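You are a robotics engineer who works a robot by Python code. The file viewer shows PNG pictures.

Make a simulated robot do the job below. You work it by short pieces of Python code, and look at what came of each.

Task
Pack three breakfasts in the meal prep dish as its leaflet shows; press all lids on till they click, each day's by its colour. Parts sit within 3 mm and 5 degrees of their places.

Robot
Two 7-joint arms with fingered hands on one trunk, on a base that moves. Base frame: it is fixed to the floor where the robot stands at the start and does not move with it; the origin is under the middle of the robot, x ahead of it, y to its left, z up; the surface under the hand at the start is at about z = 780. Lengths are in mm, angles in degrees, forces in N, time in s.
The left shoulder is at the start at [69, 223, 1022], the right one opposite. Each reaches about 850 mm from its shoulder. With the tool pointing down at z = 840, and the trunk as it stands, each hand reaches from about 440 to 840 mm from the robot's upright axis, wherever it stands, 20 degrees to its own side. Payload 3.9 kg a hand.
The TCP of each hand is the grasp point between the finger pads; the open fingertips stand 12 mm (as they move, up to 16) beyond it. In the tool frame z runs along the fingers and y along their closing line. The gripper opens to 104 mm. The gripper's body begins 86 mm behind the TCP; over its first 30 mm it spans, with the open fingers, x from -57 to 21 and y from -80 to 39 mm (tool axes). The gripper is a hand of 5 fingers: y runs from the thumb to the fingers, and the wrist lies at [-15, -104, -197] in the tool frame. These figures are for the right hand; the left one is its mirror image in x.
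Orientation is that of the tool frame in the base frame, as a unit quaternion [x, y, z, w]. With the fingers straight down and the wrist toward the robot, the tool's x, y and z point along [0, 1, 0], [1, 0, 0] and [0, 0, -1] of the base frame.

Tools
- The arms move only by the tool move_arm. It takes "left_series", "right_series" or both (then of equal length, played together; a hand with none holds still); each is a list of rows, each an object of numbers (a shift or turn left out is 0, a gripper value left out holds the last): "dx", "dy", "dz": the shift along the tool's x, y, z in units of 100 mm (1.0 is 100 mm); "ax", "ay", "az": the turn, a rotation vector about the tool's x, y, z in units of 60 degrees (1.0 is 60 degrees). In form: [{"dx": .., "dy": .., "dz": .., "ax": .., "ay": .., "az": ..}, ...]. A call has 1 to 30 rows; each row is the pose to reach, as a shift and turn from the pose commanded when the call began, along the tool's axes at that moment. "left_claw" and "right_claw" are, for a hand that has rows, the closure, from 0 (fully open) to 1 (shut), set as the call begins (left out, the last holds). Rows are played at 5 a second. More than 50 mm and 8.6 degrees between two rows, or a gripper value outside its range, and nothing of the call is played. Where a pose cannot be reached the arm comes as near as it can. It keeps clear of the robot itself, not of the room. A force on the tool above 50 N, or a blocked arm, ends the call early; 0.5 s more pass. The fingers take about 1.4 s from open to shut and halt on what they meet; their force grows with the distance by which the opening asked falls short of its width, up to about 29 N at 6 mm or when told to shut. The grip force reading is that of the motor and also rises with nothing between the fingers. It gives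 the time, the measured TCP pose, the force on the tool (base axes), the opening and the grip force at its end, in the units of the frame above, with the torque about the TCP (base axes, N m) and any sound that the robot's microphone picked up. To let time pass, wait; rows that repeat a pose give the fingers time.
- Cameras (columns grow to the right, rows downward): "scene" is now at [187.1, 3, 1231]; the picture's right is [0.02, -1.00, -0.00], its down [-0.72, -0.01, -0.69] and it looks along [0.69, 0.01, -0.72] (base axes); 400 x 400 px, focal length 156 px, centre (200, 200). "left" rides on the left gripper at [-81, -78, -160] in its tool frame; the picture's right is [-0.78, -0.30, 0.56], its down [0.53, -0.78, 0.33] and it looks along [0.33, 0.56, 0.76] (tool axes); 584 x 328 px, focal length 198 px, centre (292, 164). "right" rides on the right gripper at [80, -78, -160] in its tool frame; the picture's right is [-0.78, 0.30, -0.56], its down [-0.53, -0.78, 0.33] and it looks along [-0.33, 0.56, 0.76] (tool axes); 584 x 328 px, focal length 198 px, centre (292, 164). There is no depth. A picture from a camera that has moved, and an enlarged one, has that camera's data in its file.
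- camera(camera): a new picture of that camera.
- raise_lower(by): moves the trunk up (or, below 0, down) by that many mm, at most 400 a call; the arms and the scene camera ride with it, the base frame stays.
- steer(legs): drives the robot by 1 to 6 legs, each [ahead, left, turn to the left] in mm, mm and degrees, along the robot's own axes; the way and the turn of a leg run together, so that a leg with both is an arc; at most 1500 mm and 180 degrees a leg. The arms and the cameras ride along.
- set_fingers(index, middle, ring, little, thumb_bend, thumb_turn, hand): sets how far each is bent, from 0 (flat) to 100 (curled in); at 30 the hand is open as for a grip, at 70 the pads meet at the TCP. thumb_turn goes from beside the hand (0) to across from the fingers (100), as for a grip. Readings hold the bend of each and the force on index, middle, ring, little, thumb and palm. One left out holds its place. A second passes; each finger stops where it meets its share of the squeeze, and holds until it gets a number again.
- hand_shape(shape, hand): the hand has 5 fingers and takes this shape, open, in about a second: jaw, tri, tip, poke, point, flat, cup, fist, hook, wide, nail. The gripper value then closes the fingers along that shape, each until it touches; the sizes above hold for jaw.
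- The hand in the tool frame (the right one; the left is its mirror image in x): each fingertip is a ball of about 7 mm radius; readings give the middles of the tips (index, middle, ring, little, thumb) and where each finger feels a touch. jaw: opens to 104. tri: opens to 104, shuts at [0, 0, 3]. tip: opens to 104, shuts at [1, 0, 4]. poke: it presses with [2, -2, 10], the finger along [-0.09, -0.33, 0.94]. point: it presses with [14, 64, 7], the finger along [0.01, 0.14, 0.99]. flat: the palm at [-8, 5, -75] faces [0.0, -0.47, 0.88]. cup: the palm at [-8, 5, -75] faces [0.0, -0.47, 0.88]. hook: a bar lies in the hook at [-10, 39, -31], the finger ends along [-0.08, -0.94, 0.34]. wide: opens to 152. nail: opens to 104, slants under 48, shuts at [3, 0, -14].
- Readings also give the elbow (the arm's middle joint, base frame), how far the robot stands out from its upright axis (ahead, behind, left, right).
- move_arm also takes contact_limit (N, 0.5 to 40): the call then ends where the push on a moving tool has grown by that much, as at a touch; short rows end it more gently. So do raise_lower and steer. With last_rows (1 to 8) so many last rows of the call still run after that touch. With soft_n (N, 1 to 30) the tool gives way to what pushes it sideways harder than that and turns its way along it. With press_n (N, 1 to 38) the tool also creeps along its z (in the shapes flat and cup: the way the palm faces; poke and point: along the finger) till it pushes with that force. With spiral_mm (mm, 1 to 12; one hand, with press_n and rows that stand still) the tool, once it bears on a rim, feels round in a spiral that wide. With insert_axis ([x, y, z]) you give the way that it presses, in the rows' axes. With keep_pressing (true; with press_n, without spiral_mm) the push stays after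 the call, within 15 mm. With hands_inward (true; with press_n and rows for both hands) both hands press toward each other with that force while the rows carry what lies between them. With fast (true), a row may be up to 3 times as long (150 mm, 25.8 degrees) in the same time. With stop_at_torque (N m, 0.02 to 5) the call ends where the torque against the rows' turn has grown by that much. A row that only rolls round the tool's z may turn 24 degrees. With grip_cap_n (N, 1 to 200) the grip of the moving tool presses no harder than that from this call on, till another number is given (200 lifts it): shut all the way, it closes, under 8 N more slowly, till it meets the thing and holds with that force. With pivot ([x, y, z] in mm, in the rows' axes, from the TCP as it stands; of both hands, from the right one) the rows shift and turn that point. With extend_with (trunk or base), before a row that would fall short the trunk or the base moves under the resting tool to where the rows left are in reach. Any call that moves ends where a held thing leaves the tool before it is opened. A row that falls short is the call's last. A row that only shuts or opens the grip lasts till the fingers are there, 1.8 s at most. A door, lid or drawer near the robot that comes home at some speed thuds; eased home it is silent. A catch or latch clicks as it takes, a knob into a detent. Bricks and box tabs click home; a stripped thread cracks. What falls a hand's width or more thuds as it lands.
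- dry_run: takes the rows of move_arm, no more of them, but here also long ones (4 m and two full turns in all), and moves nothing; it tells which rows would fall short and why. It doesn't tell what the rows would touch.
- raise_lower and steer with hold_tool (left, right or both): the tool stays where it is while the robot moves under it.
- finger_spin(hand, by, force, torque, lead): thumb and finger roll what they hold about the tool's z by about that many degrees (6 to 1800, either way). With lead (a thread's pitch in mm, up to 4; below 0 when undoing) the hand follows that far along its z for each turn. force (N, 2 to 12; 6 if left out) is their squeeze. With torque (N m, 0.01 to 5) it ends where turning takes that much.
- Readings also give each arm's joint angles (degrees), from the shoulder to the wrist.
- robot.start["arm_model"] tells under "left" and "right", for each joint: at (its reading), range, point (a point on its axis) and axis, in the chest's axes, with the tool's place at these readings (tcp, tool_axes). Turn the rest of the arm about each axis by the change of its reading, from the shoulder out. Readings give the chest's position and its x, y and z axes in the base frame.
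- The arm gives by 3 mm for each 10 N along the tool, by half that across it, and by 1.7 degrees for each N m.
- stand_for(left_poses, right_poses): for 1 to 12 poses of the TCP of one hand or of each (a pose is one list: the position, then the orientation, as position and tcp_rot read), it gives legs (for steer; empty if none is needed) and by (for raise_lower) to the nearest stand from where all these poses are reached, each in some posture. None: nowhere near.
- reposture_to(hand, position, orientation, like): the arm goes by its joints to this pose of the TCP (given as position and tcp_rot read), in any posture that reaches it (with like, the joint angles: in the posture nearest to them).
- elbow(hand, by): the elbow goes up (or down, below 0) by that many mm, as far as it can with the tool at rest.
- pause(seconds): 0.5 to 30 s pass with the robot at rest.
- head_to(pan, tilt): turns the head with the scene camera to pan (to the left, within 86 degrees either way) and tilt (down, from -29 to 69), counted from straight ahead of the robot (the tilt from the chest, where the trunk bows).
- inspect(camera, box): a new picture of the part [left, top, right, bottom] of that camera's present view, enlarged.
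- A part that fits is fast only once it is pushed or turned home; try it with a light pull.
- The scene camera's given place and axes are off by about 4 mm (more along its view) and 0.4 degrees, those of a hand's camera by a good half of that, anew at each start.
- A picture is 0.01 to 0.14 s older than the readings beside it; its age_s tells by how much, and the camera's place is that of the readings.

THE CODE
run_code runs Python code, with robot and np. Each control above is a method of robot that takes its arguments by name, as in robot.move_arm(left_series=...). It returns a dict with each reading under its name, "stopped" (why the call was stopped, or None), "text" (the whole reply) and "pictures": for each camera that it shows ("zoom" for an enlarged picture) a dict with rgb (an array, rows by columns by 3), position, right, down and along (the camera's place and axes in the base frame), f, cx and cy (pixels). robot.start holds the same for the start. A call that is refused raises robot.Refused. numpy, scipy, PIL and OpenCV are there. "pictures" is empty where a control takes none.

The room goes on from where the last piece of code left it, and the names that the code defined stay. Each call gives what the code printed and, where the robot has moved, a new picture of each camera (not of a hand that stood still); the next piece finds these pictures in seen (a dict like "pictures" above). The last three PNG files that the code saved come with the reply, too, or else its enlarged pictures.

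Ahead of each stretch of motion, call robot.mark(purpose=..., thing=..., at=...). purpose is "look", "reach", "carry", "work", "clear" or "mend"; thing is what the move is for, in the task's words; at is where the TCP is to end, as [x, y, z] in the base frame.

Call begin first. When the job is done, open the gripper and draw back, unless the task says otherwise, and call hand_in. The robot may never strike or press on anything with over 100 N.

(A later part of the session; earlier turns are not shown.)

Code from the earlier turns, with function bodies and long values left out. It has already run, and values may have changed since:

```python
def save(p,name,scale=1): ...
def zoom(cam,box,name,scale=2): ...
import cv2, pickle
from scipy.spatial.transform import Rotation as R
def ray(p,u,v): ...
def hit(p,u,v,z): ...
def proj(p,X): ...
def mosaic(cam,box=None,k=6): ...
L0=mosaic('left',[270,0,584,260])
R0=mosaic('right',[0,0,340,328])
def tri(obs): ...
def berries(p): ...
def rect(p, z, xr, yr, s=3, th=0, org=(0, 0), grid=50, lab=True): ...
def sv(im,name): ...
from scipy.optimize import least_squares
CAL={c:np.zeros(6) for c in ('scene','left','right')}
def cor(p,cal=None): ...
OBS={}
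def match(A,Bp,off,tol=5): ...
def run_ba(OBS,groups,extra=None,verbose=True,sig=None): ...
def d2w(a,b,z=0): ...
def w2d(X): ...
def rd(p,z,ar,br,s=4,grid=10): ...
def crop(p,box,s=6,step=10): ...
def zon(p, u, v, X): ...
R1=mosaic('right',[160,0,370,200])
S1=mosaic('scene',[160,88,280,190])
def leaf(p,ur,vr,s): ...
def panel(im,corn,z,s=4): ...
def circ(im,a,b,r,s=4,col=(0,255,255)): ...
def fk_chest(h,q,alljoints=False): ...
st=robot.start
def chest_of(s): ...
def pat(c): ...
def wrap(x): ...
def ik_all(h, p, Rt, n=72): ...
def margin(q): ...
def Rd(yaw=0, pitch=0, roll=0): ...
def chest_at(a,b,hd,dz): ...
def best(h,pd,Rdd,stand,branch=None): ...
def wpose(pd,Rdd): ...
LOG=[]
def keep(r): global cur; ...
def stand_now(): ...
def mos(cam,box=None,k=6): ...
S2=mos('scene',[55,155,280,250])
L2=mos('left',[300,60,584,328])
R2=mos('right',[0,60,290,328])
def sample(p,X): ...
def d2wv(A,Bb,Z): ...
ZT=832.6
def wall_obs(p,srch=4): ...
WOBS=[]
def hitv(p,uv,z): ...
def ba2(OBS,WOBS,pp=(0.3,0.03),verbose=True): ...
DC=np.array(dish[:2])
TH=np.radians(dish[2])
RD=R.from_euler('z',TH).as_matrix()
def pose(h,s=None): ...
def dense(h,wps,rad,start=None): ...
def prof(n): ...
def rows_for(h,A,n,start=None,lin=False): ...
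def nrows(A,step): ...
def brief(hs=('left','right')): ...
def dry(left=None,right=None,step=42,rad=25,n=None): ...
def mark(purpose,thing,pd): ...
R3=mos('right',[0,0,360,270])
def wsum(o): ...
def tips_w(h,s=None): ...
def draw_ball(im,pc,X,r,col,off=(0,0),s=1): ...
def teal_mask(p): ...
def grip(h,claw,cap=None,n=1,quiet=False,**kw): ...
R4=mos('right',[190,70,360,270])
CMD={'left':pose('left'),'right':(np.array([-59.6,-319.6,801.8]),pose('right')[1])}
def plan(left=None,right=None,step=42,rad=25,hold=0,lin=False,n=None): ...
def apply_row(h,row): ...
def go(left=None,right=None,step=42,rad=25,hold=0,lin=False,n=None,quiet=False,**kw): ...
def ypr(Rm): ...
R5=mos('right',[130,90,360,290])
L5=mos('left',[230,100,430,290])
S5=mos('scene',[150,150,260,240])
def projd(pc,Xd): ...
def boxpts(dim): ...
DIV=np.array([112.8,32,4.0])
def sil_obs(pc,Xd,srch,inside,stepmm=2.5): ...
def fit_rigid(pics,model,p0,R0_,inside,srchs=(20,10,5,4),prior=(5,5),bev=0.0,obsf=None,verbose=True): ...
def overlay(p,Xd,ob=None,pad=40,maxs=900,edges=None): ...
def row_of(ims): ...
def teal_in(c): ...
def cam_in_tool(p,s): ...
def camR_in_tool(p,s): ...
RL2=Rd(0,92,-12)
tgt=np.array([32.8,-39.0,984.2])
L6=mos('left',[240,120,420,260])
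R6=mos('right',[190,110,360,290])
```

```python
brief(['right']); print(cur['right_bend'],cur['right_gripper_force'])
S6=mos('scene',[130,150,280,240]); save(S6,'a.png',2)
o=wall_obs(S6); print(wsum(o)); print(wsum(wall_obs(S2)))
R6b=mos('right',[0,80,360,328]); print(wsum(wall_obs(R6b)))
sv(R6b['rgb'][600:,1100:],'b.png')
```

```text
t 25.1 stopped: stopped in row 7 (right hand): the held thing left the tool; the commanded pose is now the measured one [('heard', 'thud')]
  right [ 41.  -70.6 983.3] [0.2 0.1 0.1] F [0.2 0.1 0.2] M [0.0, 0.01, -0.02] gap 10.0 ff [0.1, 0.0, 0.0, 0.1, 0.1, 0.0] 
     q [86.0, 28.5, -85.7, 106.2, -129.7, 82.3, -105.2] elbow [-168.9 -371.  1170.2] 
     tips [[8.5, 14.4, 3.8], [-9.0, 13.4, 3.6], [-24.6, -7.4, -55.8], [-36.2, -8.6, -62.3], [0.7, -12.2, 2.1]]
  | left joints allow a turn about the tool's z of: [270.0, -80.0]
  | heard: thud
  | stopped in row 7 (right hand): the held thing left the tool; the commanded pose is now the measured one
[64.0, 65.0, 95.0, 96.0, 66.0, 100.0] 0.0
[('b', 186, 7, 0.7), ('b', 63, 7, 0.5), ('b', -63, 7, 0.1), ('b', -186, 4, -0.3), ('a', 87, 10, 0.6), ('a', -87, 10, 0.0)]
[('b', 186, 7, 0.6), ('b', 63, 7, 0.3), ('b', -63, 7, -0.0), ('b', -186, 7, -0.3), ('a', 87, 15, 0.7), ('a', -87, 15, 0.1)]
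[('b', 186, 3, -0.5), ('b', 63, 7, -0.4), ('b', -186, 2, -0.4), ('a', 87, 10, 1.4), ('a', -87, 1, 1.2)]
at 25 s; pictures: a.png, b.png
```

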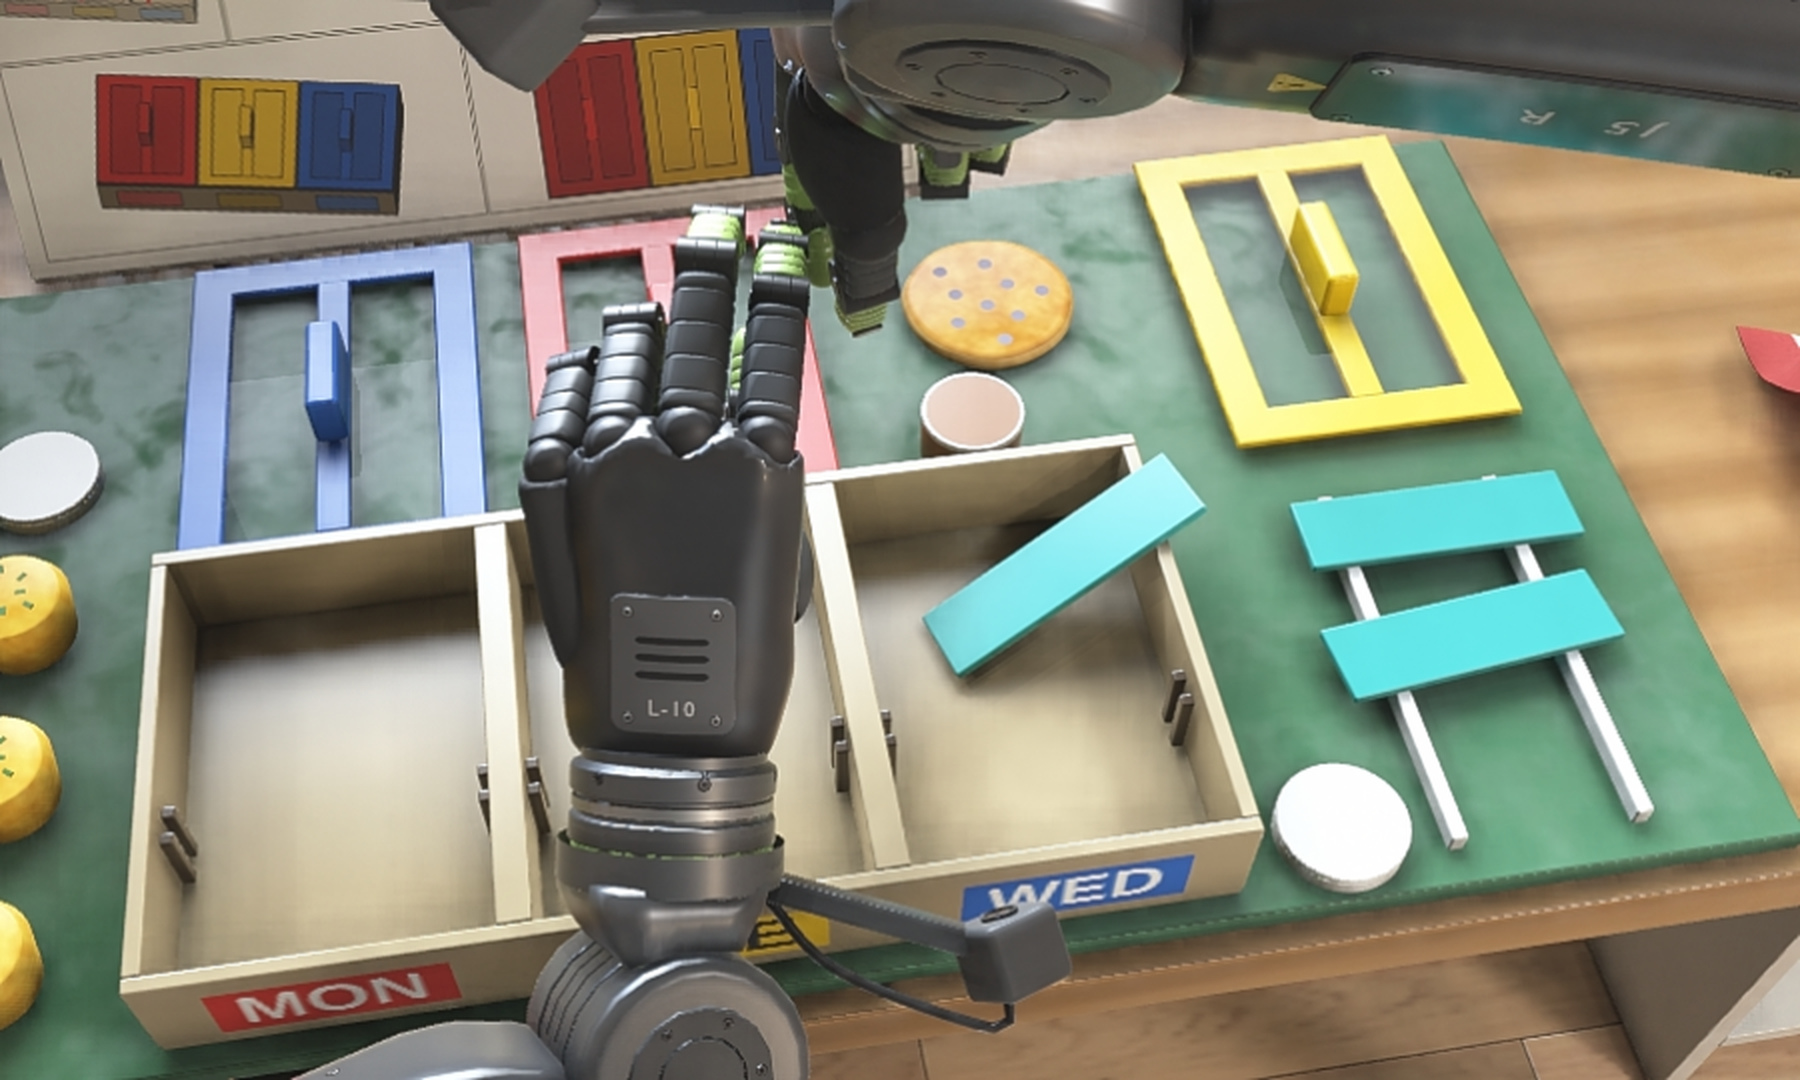

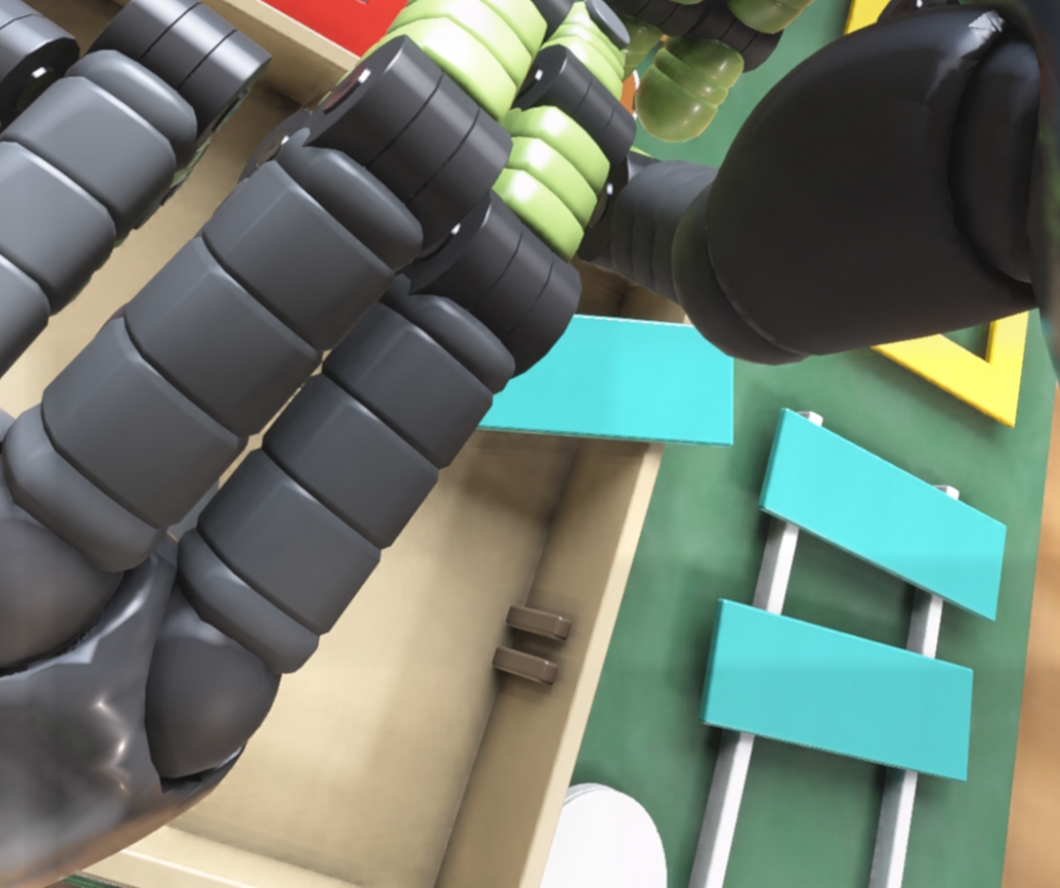

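```python
CMD['right']=(CMD['right'][0],CMD['right'][1])
MOUNT={'left':np.array([-80.3,-78.2,-159.7]),'right':np.array([80.3,-78.2,-159.7])}
CAMR={h:R.concatenate([camR_in_tool(p,p.get('state',st)) for p in ps]).mean().as_matrix() for h,ps in (('left',(L0,L2,L5)),('right',(R0,R2,R3,R4,R5)))}
def toolcam(p):
    # the picture's camera in its hand's tool frame
    h=p['cam']; q=dict(p); q['position']=MOUNT[h]; q['right'],q['down'],q['along']=CAMR[h].T; return cor(q)
def onx(p,u,v,x):
    q=toolcam(p); d=ray(q,u,v); return q['position']+d*(x-q['position'][0])/d[0]
print('R idx DIP',onx(R5,957,457,17),'PIP',onx(R5,1047,360,19),'thumb IP',onx(R5,897,822,10),R5['state']['right_fingertips'])
print('L idx DIP',onx(L5,395,372,-17.5),'PIP',onx(L5,302,275,-19.5),'thumb IP',onx(L5,457,757,-10),L5['state']['left_fingertips'])
def sideview(p,x,yr=(-70,70),zr=(-80,20),s=6):
    q=toolcam(p); y=yr[0]+(np.arange(int((yr[1]-yr[0])*s))+.5)/s; z=zr[0]+(np.arange(int((zr[1]-zr[0])*s))+.5)/s
    Z,Y=np.meshgrid(z,y,indexing='ij'); uv=proj(q,np.stack([np.full_like(Y,x),Y,Z],-1))-.5
    im=cv2.remap(p['rgb'],uv[...,0].astype(np.float32),uv[...,1].astype(np.float32),cv2.INTER_CUBIC)
    for g in range(yr[0],yr[1],10): cv2.line(im,(int((g-yr[0])*s),0),(int((g-yr[0])*s),8),(255,0,255)); cv2.putText(im,str(g),(int((g-yr[0])*s)-8,20),0,.4,(255,0,255))
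    for g in range(zr[0],zr[1],10): cv2.line(im,(0,int((g-zr[0])*s)),(8,int((g-zr[0])*s)),(255,0,255)); cv2.putText(im,str(g),(10,int((g-zr[0])*s)+4),0,.4,(255,0,255))
    return im
sv(row_of([sideview(R5,8),sideview(L5,-8.6)]),'a.png')
Wd1=[hit(cor(S6),u/2,v/2,z) for (u,v),z in (((922,620),797),((957,672),797),((1163,452),846),((1207,507),846))]
print([w2d(x) for x in Wd1])
c4=np.array([w2d(x) for x in Wd1]); ex=c4[:2].mean(0)-c4[2:].mean(0); ex/=np.linalg.norm(ex); ey=c4[0]+c4[2]-c4[1]-c4[3]; ey-=ex*(ex@ey); ey/=np.linalg.norm(ey)
Rq=np.array([ex,ey,np.cross(ex,ey)]).T
pq,Rq,ob=fit_rigid([S6,R6b],boxpts(DIV),c4.mean(0)+2*Rq[:,2],Rq,teal_in,bev=0.15)
print(pq,ypr(Rq)); print(pq+boxpts(DIV)@Rq.T)
sv(row_of([overlay(p,pq+boxpts(DIV)@Rq.T,o,maxs=640) for p,o in zip((S6,R6b),ob)]),'b.png')
```

```text
R idx DIP [17.  28.8 -8.9] PIP [ 19.   36.6 -32.8] thumb IP [ 10.  -32.6 -18.3] [[7.9, 20.6, 3.6], [-8.5, 21.4, 3.0], [-24.5, -3.5, -65.2], [-37.0, -4.6, -71.0], [-1.3, -21.8, 3.3]]
L idx DIP [-17.5  31.2  -8.8] PIP [-19.5  37.8 -33.7] thumb IP [-10.  -32.6 -19. ] [[-8.6, 21.1, 4.2], [8.9, 22.1, 3.8], [24.7, -7.8, -55.0], [36.0, -8.2, -61.3], [0.1, -22.7, 3.4]]
[array([ 39.2, -96.5, 797. ]), array([  13.1, -105.2,  797. ]), array([  67.9, -193.7,  846. ]), array([  39.1, -203. ,  846. ])]
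fit n [68, 38] medres 0.15 dx [0.28, -0.23, 0.21, 0.12, 5.84, -1.17] sd [0.12, 0.26, 0.32, 0.75, 1.0, 0.56]
[  40.4 -150.6  819.9] [ 15.   -4.6 -24.1]
[[  40.  -203.2  846. ]
 [  40.2 -204.8  842.4]
 [  70.8 -194.9  843.4]
 [  71.  -196.6  839.8]
 [   9.7 -104.7  800. ]
 [   9.9 -106.4  796.4]
 [  40.6  -96.5  797.5]
 [  40.7  -98.1  793.8]]
at 25 s; pictures: a.png, b.png
```

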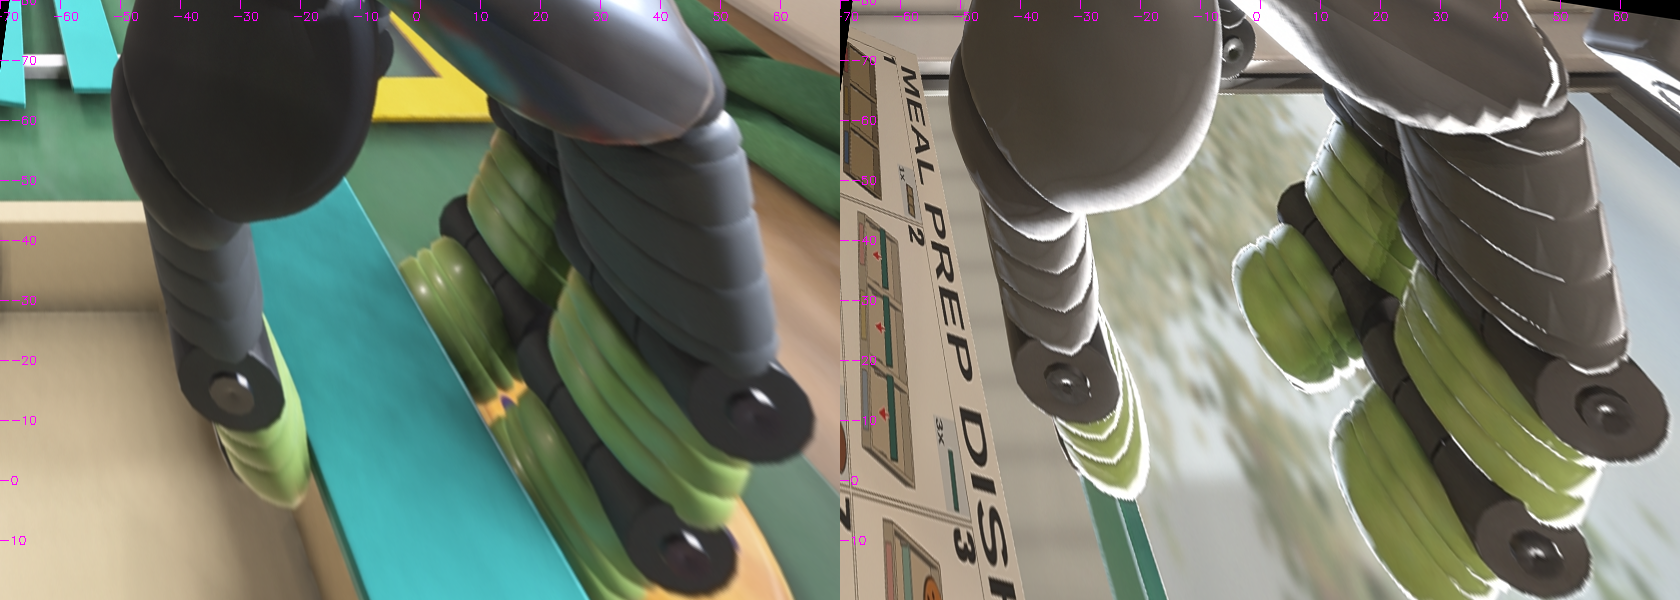

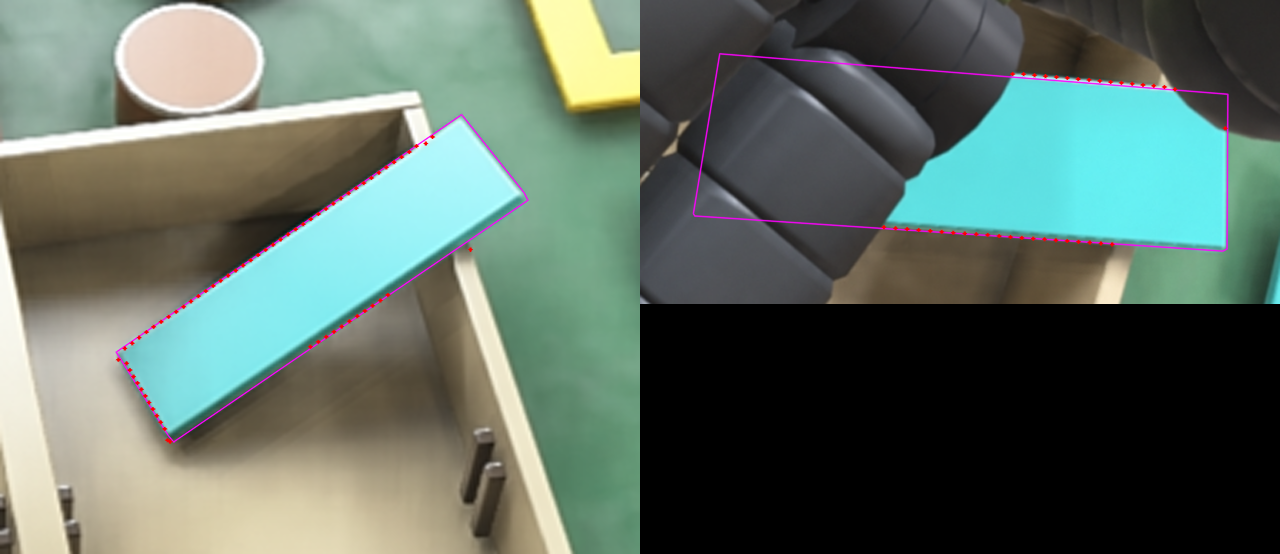

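```python
def on_tool_x(p,u,v,h,x,s):
    pc=cor(p); Rt=R.from_quat(s[h+'_tcp_rot']); o=Rt.inv().apply(pc['position']-np.array(s[h+'_position'])); d=Rt.inv().apply(ray(pc,u,v)); return o+d*(x-o[0])/d[0]
s5=R5['state']
for x in (17,19): print('mid DIP',on_tool_x(R5,283,1090,'left',x,s5),'PIP',on_tool_x(R5,198,1160,'left',x+1,s5))
s6=R6b['state']
for x in (18,20): print('mid PIP',on_tool_x(R6b,1100+348,600+88,'left',x,s6),'ring PIP',on_tool_x(R6b,1100+30,600+85,'left',x+18,s6))
# left hand seen from above (scene) in its own x-z plane
def toolview(p,h,s,axis,val,r1,r2,sc=5):
    u=r1[0]+(np.arange(int((r1[1]-r1[0])*sc))+.5)/sc; v=r2[0]+(np.arange(int((r2[1]-r2[0])*sc))+.5)/sc
    V,U=np.meshgrid(v,u,indexing='ij'); C=np.full_like(U,val); X=np.stack([U,C,V] if axis=='y' else [C,U,V],-1)
    Xw=np.array(s[h+'_position'])+X@R.from_quat(s[h+'_tcp_rot']).as_matrix().T; uv=proj(cor(p),Xw)-.5
    im=cv2.remap(p['rgb'],uv[...,0].astype(np.float32),uv[...,1].astype(np.float32),cv2.INTER_CUBIC)
    for g in range(r1[0],r1[1],10): cv2.line(im,(int((g-r1[0])*sc),0),(int((g-r1[0])*sc),8),(255,0,255)); cv2.putText(im,str(g),(int((g-r1[0])*sc)-8,20),0,.4,(255,0,255))
    for g in range(r2[0],r2[1],10): cv2.line(im,(0,int((g-r2[0])*sc)),(8,int((g-r2[0])*sc)),(255,0,255)); cv2.putText(im,str(g),(10,int((g-r2[0])*sc)+4),0,.4,(255,0,255))
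    return im
sv(row_of([toolview(S6,'left',s6,'y',40,(-50,70),(-110,20)),toolview(L6,'right',s6,'y',5,(-70,40),(-110,20))]),'a.png')
```

```text
mid DIP [17.  35.2 -4.3] PIP [ 18.   30.3 -11.2]
mid DIP [19.  48.8 -4.2] PIP [ 20.   45.2 -10.3]
mid PIP [ 18.   56.8 -34. ] ring PIP [ 36.  100.3 -60.9]
mid PIP [ 20.   71.  -39.4] ring PIP [ 38.   58.3 -51.5]
at 25 s; pictures: a.png
```

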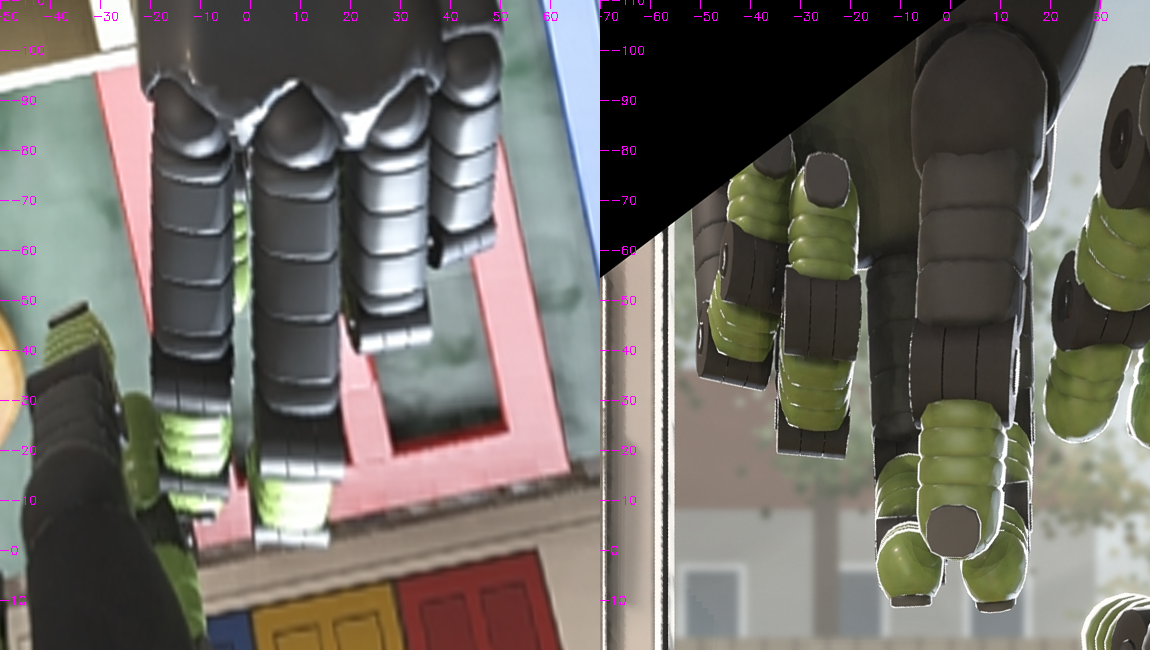

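```python
def rect_tool(p,z,xr=(-60,80),yr=(-45,45),s=7):
    q=toolcam(p); y=yr[1]-(np.arange(int((yr[1]-yr[0])*s))+.5)/s; x=xr[1]-(np.arange(int((xr[1]-xr[0])*s))+.5)/s
    Y,X=np.meshgrid(y,x,indexing='ij'); uv=proj(q,np.stack([X,Y,np.full_like(X,z)],-1))-.5
    im=cv2.remap(p['rgb'],uv[...,0].astype(np.float32),uv[...,1].astype(np.float32),cv2.INTER_CUBIC); ov=im.copy()
    for g in range(xr[0],xr[1],10): cv2.line(ov,(int((xr[1]-g)*s),0),(int((xr[1]-g)*s),im.shape[0]),(255,0,255))
    for g in range(int(np.ceil(yr[0]/10)*10),yr[1],10): cv2.line(ov,(0,int((yr[1]-g)*s)),(im.shape[1],int((yr[1]-g)*s)),(255,0,255))
    im=cv2.addWeighted(ov,.35,im,.65,0)
    for g in range(xr[0],xr[1],10): cv2.putText(im,str(g),(int((xr[1]-g)*s)+2,12),0,.4,(255,255,255))
    for g in range(int(np.ceil(yr[0]/10)*10),yr[1],10): cv2.putText(im,str(g),(2,int((yr[1]-g)*s)-2),0,.4,(255,255,255))
    return im
ims=[]
for p in (R4,R5):
    im=rect_tool(p,0,(-30,80),(-30,40),8); ims.append(im)
a=row_of(ims)
l,t,r_,b=620,480,900,740; s=3; im=cv2.resize(L5['rgb'][t:b,l:r_],None,fx=s,fy=s,interpolation=cv2.INTER_CUBIC)
for X,rr in zip(tips_w('right',s5)[[0,1,4]],(7,7,8)): draw_ball(im,cor(L5),X,rr,(255,0,255),(l,t),s)
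l,t,r_,b=880,480,1110,680; s=3.9; im2=cv2.resize(R5['rgb'][t:b,l:r_],None,fx=s,fy=s,interpolation=cv2.INTER_CUBIC)
for X,rr in zip(np.array(s5['right_fingertips'])[[0,1,4]],(7,7,8)): draw_ball(im2,toolcam(R5),X,rr,(255,0,255),(l,t),s)
sv(a,'a.png'); sv(row_of([im,im2]),'b.png')
```

```text
at 25 s; pictures: a.png, b.png
```

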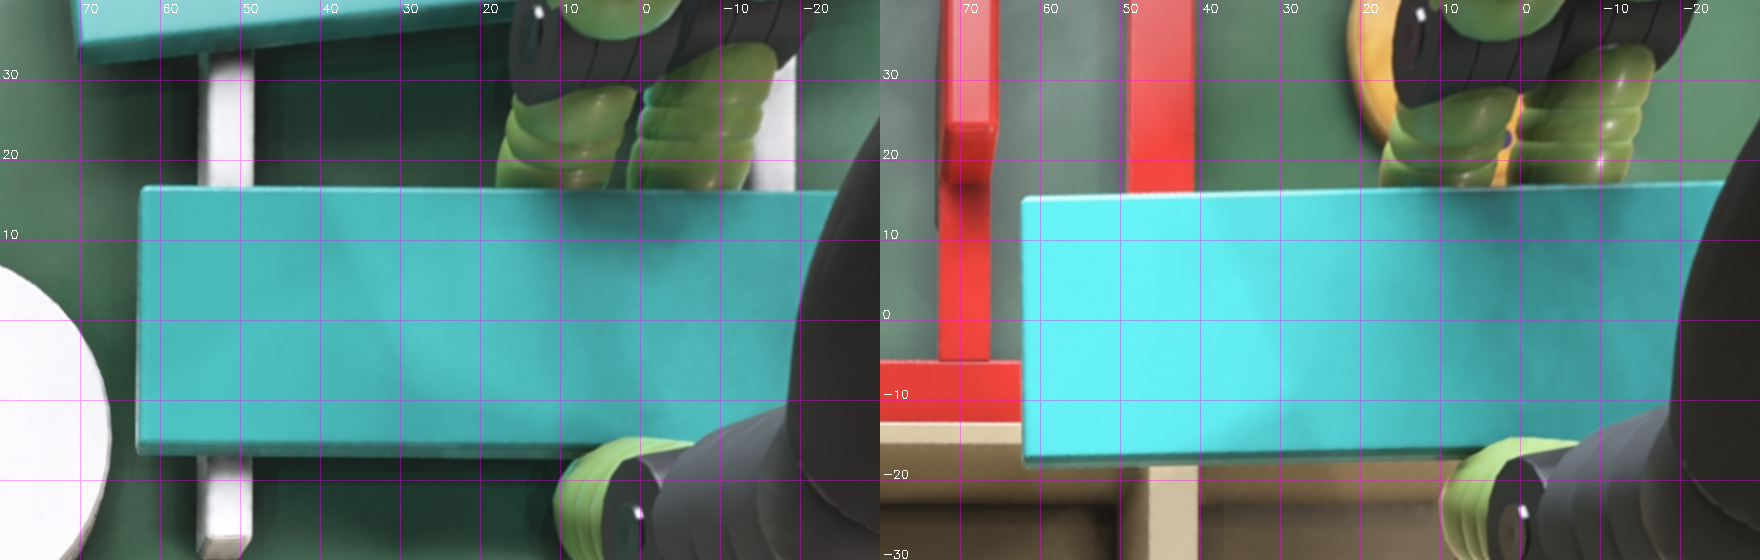

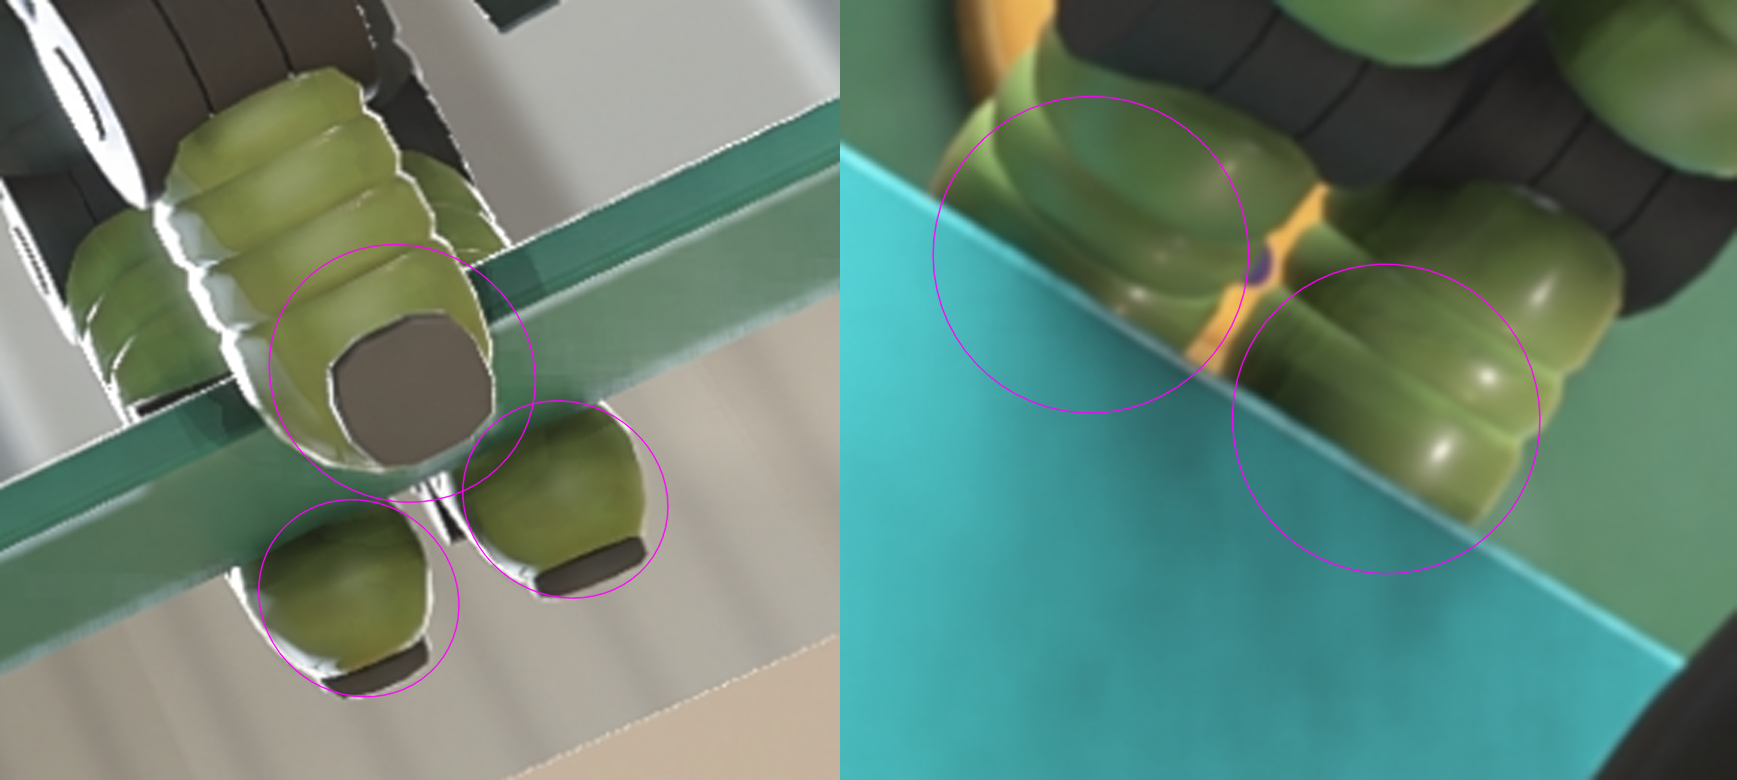

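```python
S7=mos('scene',[112,100,215,175]); L7=mos('left',[240,200,440,328]); R7=mos('right',[130,0,400,150])
LEAFP=[S1,R1,L0,R0,L2,R2,L5,L7,S7,R7]
def leafX(U,V,pl):  # pl: a at z=785, lean (deg), yaw (deg)
    t=np.radians(pl[1]); return d2wv(pl[0]+V*np.sin(t)+U*np.radians(pl[2]),270-U,785+V*np.cos(t))
def leaf_im(p,pl,s=2):
    u=(np.arange(425*s)+.5)/s; v=310-(np.arange(310*s)+.5)/s; V,U=np.meshgrid(v,u,indexing='ij')
    uv=proj(cor(p),leafX(U,V,pl))-.5; g=cv2.GaussianBlur(cv2.cvtColor(p['rgb'],cv2.COLOR_RGB2GRAY),(0,0),0.7).astype(np.float32)
    im=cv2.remap(g,uv[...,0].astype(np.float32),uv[...,1].astype(np.float32),cv2.INTER_LINEAR,borderValue=np.nan)
    return im
def leaf_obs(pl,sr=16):
    ims=[leaf_im(p,pl) for p in LEAFP]; ref=ims[0]; out={}; hw=36
    for cy in range(60,570,55):
        for cx in range(60,800,55):
            T=ref[cy-hw:cy+hw,cx-hw:cx+hw]
            if np.isnan(T).any(): continue
            hp=lambda a:a-cv2.GaussianBlur(a,(0,0),6)
            T=hp(T); gy,gx=np.gradient(T); ev=np.linalg.eigvalsh([[np.mean(gx*gx),np.mean(gx*gy)],[np.mean(gx*gy),np.mean(gy*gy)]])
            if ev[0]<8: continue
            o=[]
            for p,im in zip(LEAFP,ims):
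                Wn=im[cy-hw-sr:cy+hw+sr,cx-hw-sr:cx+hw+sr]
                if Wn.shape!=(2*(hw+sr),)*2 or np.isnan(Wn).any(): continue
                c=cv2.matchTemplate(hp(Wn),T,cv2.TM_CCOEFF_NORMED); j,i=np.unravel_index(c.argmax(),c.shape)
                if c.max()<0.75 or min(i,j)==0 or max(i,j)==2*sr: continue
                dx=i-sr+.5*(c[j,i-1]-c[j,i+1])/(c[j,i-1]-2*c[j,i]+c[j,i+1]); dy=j-sr+.5*(c[j-1,i]-c[j+1,i])/(c[j-1,i]-2*c[j,i]+c[j+1,i])
                o.append((p,*proj(cor(p),leafX(np.array((cx+dx)/2),np.array(310-(cy+dy)/2),pl))))
            if len(o)>2: out[(cx,cy)]=o
    return out
pl=np.array([308,30,0.])
for it in range(3):
    LO=leaf_obs(pl,22 if it==0 else 14); Xs=np.array([w2d(tri([(cor(p),u,v) for p,u,v in o])[0]) for o in LO.values()])
    A=np.c_[np.ones(len(Xs)),Xs[:,2]-785,270-Xs[:,1]]; c=least_squares(lambda c:A@c-Xs[:,0],[308,.57,0],loss='soft_l1').x
    pl=np.array([c[0],np.degrees(np.arctan(c[1])),np.degrees(c[2])]); print(len(LO),pl,np.std(A@c-Xs[:,0]),[sum(any(x[0] is p for x in o) for o in LO.values()) for p in LEAFP])
for p in (R4,R5,R6b,S6): WOBS.append((p,wall_obs(p)))
```

```text
85 [308.4  28.1  -0.5] 1.142799868557249 [85, 66, 5, 65, 36, 48, 37, 61, 64, 38]
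83 [308.3  28.1  -0.5] 1.159828491071032 [83, 64, 8, 64, 38, 50, 40, 62, 63, 39]
83 [308.3  28.1  -0.6] 1.1585775223926453 [83, 64, 8, 64, 38, 50, 39, 62, 63, 39]
at 25 s; pictures: 349_zoom.png, 350_zoom.png, 351_zoom.png
```

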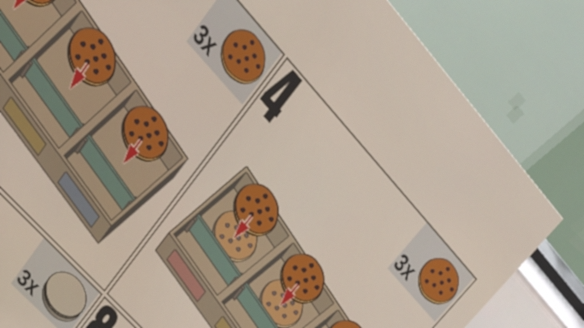

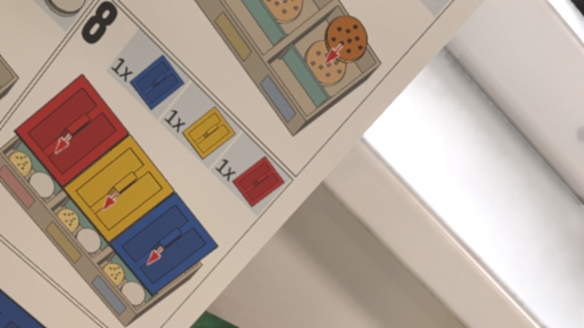

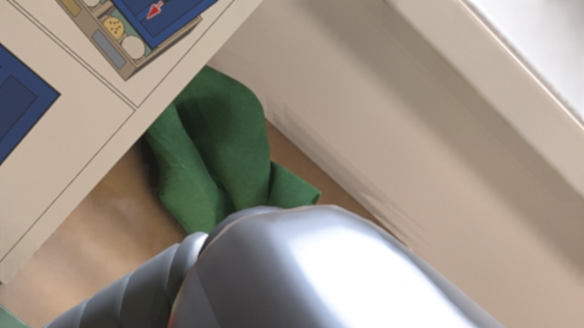

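```python
def pkey(p): return (p['cam'],)+tuple(np.round(p['position'],1))
def ba3(OBS,WOBS,LO,pl,pp=(0.6,0.05),pps=(0.3,0.03),verbose=True,extra=None):
    cams=['scene','left','right']; keys={}; items=[]
    def ki(p): return keys.setdefault(pkey(p),len(keys))
    def group(O):
        d={}
        for i,o in enumerate(O):
            for p,u,v in o: e=d.setdefault(id(p),[p,[],[]]); e[1].append(i); e[2].append((u,v))
        return [(p,ki(p),np.array(I),np.array(U)) for p,I,U in d.values()]
    GB=group([o for n,o in OBS.items() if n.startswith('berry') and len(o)>1]); GL=group(list(LO.values()))
    GW=[(p,ki(p),np.array([x[2:4] for x in o]),np.array([x[0]=='b' for x in o]),np.array([x[1] for x in o])) for p,o in WOBS if o]
    nk=len(keys); sp=np.array([[ (pps if k_[0]=='scene' else pp)[j//3] for j in range(6)] for k_ in keys])
    def cons(Xs,I,s):
        Xs=np.vstack(Xs); I=np.concatenate(I); m=np.stack([np.bincount(I,Xs[:,k_])/np.maximum(np.bincount(I),1) for k_ in range(Xs.shape[1])],1); return ((Xs-m[I])/s).ravel()
    def f(x):
        cal={c:x[6*i:6*i+6] for i,c in enumerate(cams)}; dx,dy,th,zt,zb,sc=x[18:24]; l0,l1,l2=x[24:27]; dp=x[27:].reshape(-1,6); res=[]
        C=lambda p,j:cor(p,{p['cam']:cal[p['cam']]+dp[j]})
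        res.append(cons([hitv(C(p,j),U,zb)[:,:2] for p,j,I,U in GB],[g[2] for g in GB],0.25))
        Xs=[]; o=d2w(l0,270,785); n=RD@np.array([1,np.radians(l2),-np.tan(np.radians(l1))])
        for p,j,I,U in GL:
            q=C(p,j); d=q['along']+np.outer((U[:,0]-q['cx'])/q['f'],q['right'])+np.outer((U[:,1]-q['cy'])/q['f'],q['down'])
            Xs.append(w2d(q['position']+d*(((o-q['position'])@n)/(d@n))[:,None])[:,1:])
        res.append(cons(Xs,[g[2] for g in GL],0.3))
        for p,j,U,wb,wc in GW:
            d=hitv(C(p,j),U,zt)[:,:2]-[dx,dy]; t=np.radians(th)
            res.append((np.where(wb,-d[:,0]*np.sin(t)+d[:,1]*np.cos(t),d[:,0]*np.cos(t)+d[:,1]*np.sin(t))-sc*wc)/0.3)
        res.append(cal['scene']/np.array([3.5,3.5,6,.3,.3,.3]))
        for c in cams[1:]: res.append(cal[c]/np.array([2,2,3.5,.18,.18,.18]))
        res.append((dp/sp).ravel()); res.append([(sc-1)/0.01])
        if extra: res.append(extra(cal,x))
        return np.concatenate(res)
    x0=np.concatenate([CAL[c] for c in cams]+[[DC[0],DC[1],np.degrees(TH),ZT,ZT-36.4,1]]+[pl,np.zeros(6*nk)])
    s=least_squares(f,x0,loss='soft_l1',f_scale=1.5,x_scale='jac')
    cal={c:s.x[6*i:6*i+6] for i,c in enumerate(cams)}
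    if verbose:
        print('rms',np.sqrt((s.fun**2).mean())); sd=np.sqrt(np.diag(np.linalg.inv(s.jac.T@s.jac)))
        for i,c in enumerate(cams): print(c,np.round(cal[c],2).tolist(),np.round(sd[6*i:6*i+6],2).tolist())
        print('dish',np.round(s.x[18:27],3).tolist(),np.round(sd[18:27],3).tolist())
        for k_,d in zip(keys,s.x[27:].reshape(-1,6)): print('  ',k_[0],np.round(d,2).tolist())
    return cal,s.x[18:27]
cal,dish=ba3(OBS,WOBS,LO,pl)
```

```text
rms 0.2732813682746499
scene [1.44, -0.21, 5.05, -0.28, -0.21, 0.22] [0.76, 0.59, 0.75, 0.03, 0.04, 0.04]
left [-0.62, 0.86, 0.11, -0.12, -0.17, 0.01] [0.75, 0.58, 0.64, 0.05, 0.04, 0.04]
right [0.15, -0.97, -5.0, -0.02, -0.05, 0.02] [0.72, 0.68, 0.7, 0.05, 0.05, 0.05]
dish [477.493, 24.33, -19.216, 835.683, 799.213, 1.0, 301.415, 30.003, 0.019] [0.535, 0.673, 0.05, 0.668, 0.693, 0.001, 0.877, 0.062, 0.058]
   left [-0.21, -0.27, -0.76, 0.01, 0.01, -0.01]
   right [-0.54, -1.09, 0.4, -0.02, -0.05, 0.07]
   left [-0.14, -0.15, 0.68, -0.01, -0.02, 0.03]
   scene [-0.33, -0.03, -0.1, -0.01, -0.01, 0.01]
   scene [0.15, 0.04, 0.03, 0.0, 0.0, 0.0]
   right [0.43, 0.57, 0.75, 0.02, 0.04, -0.01]
   left [-0.0, -0.05, -0.3, 0.02, 0.01, 0.03]
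   left [0.31, 0.66, 0.35, -0.03, -0.01, -0.06]
   scene [0.14, -0.02, 0.07, 0.0, 0.01, -0.01]
   right [-0.12, 0.16, -1.29, 0.02, -0.0, -0.04]
   right [0.16, -0.22, 0.42, -0.01, 0.01, 0.01]
   right [0.06, 0.2, -1.06, -0.01, -0.0, -0.02]
at 25 s; pictures: none, as the robot has not moved
```

```python
def set_dish(x,y,thdeg):
    global DC,TH,RD
    Wp={h:(d2w(*CMD[h][0]),RD@CMD[h][1]) for h in CMD}
    DC=np.array([x,y]); TH=np.radians(thdeg); RD=R.from_euler('z',TH).as_matrix()
    for h in Wp: CMD[h]=(w2d(Wp[h][0]),RD.T@Wp[h][1])
CAL.update(cal); set_dish(*dish[:3]); ZT=835.8; ZM=789.7; ZF=795.8
pq,Rq,ob=fit_rigid([S6,R6b],boxpts(DIV),pq+[1,0,3],Rq,teal_in,bev=0.15)
C8=pq+boxpts(DIV)@Rq.T; print(pq,ypr(Rq)); print(C8[[1,3,5,7]])
for i,j in((1,5),(3,7)):
    t=(-183-C8[i,1])/(C8[j,1]-C8[i,1]); print('underside at wall',C8[i]+t*(C8[j]-C8[i]))
hov=pq-Rq[:,2]*40
dry(left=[((-10,-20,985),None),((-30,70,985),None)],right=[((60,-130,975),None),(hov-Rq[:,2]*30,Rq),(pq,None)])
```

```text
fit n [67, 39] medres 0.13 dx [-1.48, 0.23, 0.28, -0.3, 0.26, -0.29] sd [0.11, 0.25, 0.32, 0.65, 0.94, 0.47]
[  39.9 -150.4  823.2] [ 14.7  -5.  -24.4]
[[  39.5 -204.5  845.9]
 [  70.4 -196.4  843.2]
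 [   9.5 -106.1  799.6]
 [  40.4  -98.   796.8]]
underside at wall [  33.  -183.   835.8]
underside at wall [  66.3 -183.   836.9]
10 rows: every row is in reach
left fingertips at the last pose, as now bent (base frame): [[472.0, 90.0, 1006.0], [481.0, 106.0, 1007.0], [440.0, 150.0, 977.0], [439.0, 163.0, 975.0], [477.0, 98.0, 962.0]]
right fingertips at the last pose, as now bent (base frame): [[477.0, -125.0, 814.0], [477.0, -141.0, 821.0], [466.0, -131.0, 883.0], [465.0, -138.0, 894.0], [457.0, -131.0, 820.0]]
at 25 s; pictures: scene
```

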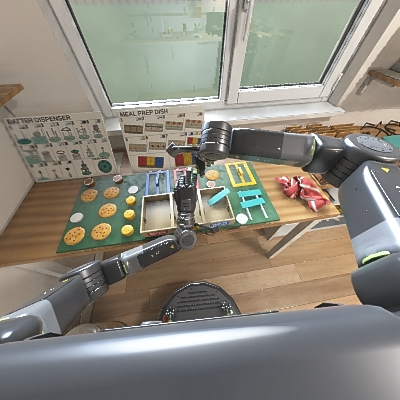

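```python
mark('mend','divider',pq)
go(left=[((-10,-25,985),None),((-30,70,985),RL2)],right=[((55,-125,975),None)],rad=20,quiet=True); print(cur['stopped'])
keep(robot.hand_shape(shape='tip',hand='right'))
hov=pq-Rq[:,2]*33
go(right=[(hov-Rq[:,2]*40,Rq),(hov,None)],step=30,hold=1,right_claw=0.58)
R8=mos('right',[150,90,370,290]); S8=mos('scene',[175,160,255,230])
pq2,Rq2,ob=fit_rigid([R8,S8],boxpts(DIV),pq,Rq,teal_in,bev=0.15,prior=(1.5,1)); print(pq2,ypr(Rq2))
im=R8['rgb'].copy()
for X,r_ in zip(np.array(cur['right_fingertips'])[[0,4]],(7,8)): draw_ball(im,toolcam(R8),X,r_,(255,0,255))
sv(row_of([cv2.resize(im,None,fx=.6,fy=.6,interpolation=cv2.INTER_AREA),overlay(R8,pq2+boxpts(DIV)@Rq2.T,ob[0],maxs=600),S8['rgb']]),'a.png')
print(cam_in_tool(R8,cur)-MOUNT['right'])
```

```text
stopped in row 1 (right hand): the held thing left the tool; the commanded pose is now the measured one
t 29.2 stopped: None []
  right [  38.7 -134.5  852.8] [ 14.6  -5.  -24.6] F [-0.4 -1.1  0.4] M [-0.03, 0.05, 0.0] gap 42.5 ff [0.0, 0.1, 0.0, 0.0, 0.1, 0.0] 
     q [81.0, 27.0, -103.4, 100.7, -143.3, 77.5, -121.1] elbow [-170.2 -361.3 1136.9] 
     tips [[0.0, 28.3, 3.9], [-8.9, -4.3, -46.3], [-24.6, -6.8, -54.4], [-36.6, -8.2, -60.5], [1.3, -29.9, 2.9]]
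  | right joints allow a turn about the tool's z of: [10.0, -40.0]
fit n [0, 56] medres 0.75 dx [-1.14, -0.51, -0.37, 4.62, 14.28, -5.8] sd [1.07, 0.37, 1.49, 1.31, 1.5, 1.22]
[  38.7 -150.9  822.8] [ 10.4 -17.9 -16.6]
[-1.7  0.1 -0.2]
at 29 s; pictures: scene, right, a.png
```

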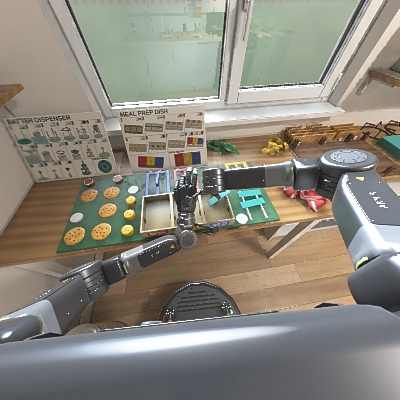

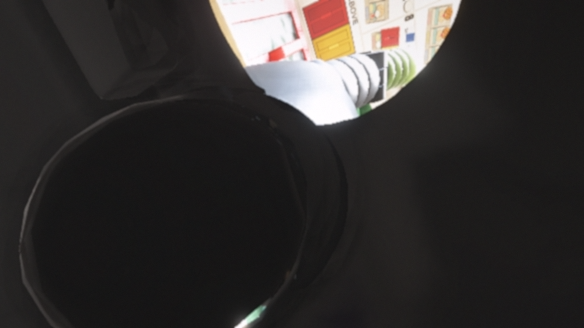

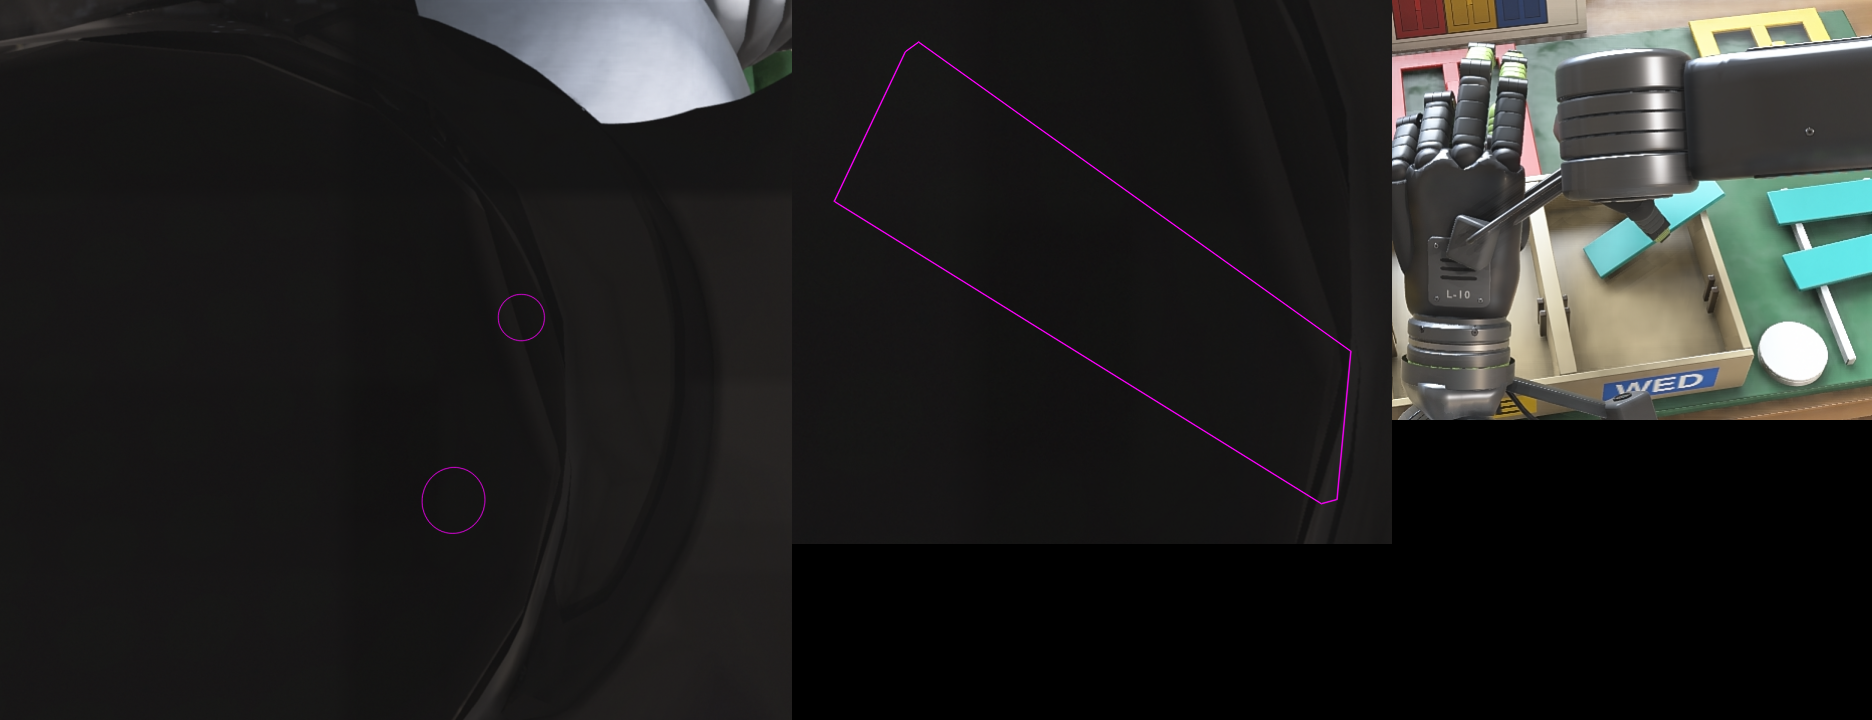

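```python
print(cur['left_ft_force'],cur['left_finger forces'],pose('left')[0])
class Stopped(Exception): pass
_go=go
def go(*a,ok=False,**kw):
    r=_go(*a,**kw)
    if r['stopped'] and not ok:
        if kw.get('quiet'): brief()
        raise Stopped(r['stopped'])
    return r
mark('mend','divider',(-30,90,985))
go(left=[((25,10,985),None),((-30,90,985),RL2)],rad=25,step=35)
R8=mos('right',[150,90,370,290]); S8=mos('scene',[175,160,255,230])
pq2,Rq2,ob=fit_rigid([R8,S8],boxpts(DIV),pq,Rq,teal_in,bev=0.15,prior=(1.5,1),srchs=(8,5,4)); print(pq2,ypr(Rq2))
im=R8['rgb'].copy()
for X,r_ in zip(np.array(cur['right_fingertips'])[[0,4]],(7,8)): draw_ball(im,toolcam(R8),X,r_,(255,0,255))
sv(row_of([cv2.resize(im,None,fx=.6,fy=.6,interpolation=cv2.INTER_AREA),overlay(R8,pq2+boxpts(DIV)@Rq2.T,ob[0],maxs=600)]),'a.png')
print(cam_in_tool(R8,cur)-MOUNT['right'],pose('right')[0],CMD['right'][0])
```

```text
[-0.2, 0.4, -0.2] [0.0, 0.0, 0.0, 0.1, 0.0, 0.0] [ 35.5 -37.7 983.9]
t 31.5 stopped: None []
  left [-29.8  90.8 984.5] [  0.3  92.  -12.1] F [-0.6 -0.8  0.8] M [0.0, 0.0, 0.01] gap 31.4 ff [0.1, 0.0, 0.1, 0.0, 0.0, 0.0] 
     q [20.8, 39.5, -72.1, 110.6, -105.2, -74.3, 118.0] elbow [-317.8  419.1  950.1] 
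     tips [[-8.6, 21.1, 4.2], [8.9, 22.1, 3.8], [24.7, -7.8, -55.0], [36.0, -8.2, -61.3], [0.1, -22.7, 3.4]]
  | left joints allow a turn about the tool's z of: [250.0, -140.0]
fit n [70, 47] medres 0.18 dx [-1.37, 0.13, 2.64, -0.02, -0.94, 0.05] sd [0.24, 0.23, 0.49, 0.56, 0.72, 0.3]
[  38.5 -150.3  825.8] [ 14.8  -4.  -24.6]
[-1.  -0.8 -1.5] [  39.9 -134.5  853.8] [  38.9 -136.6  853.1]
at 32 s; pictures: scene, left, a.png
```

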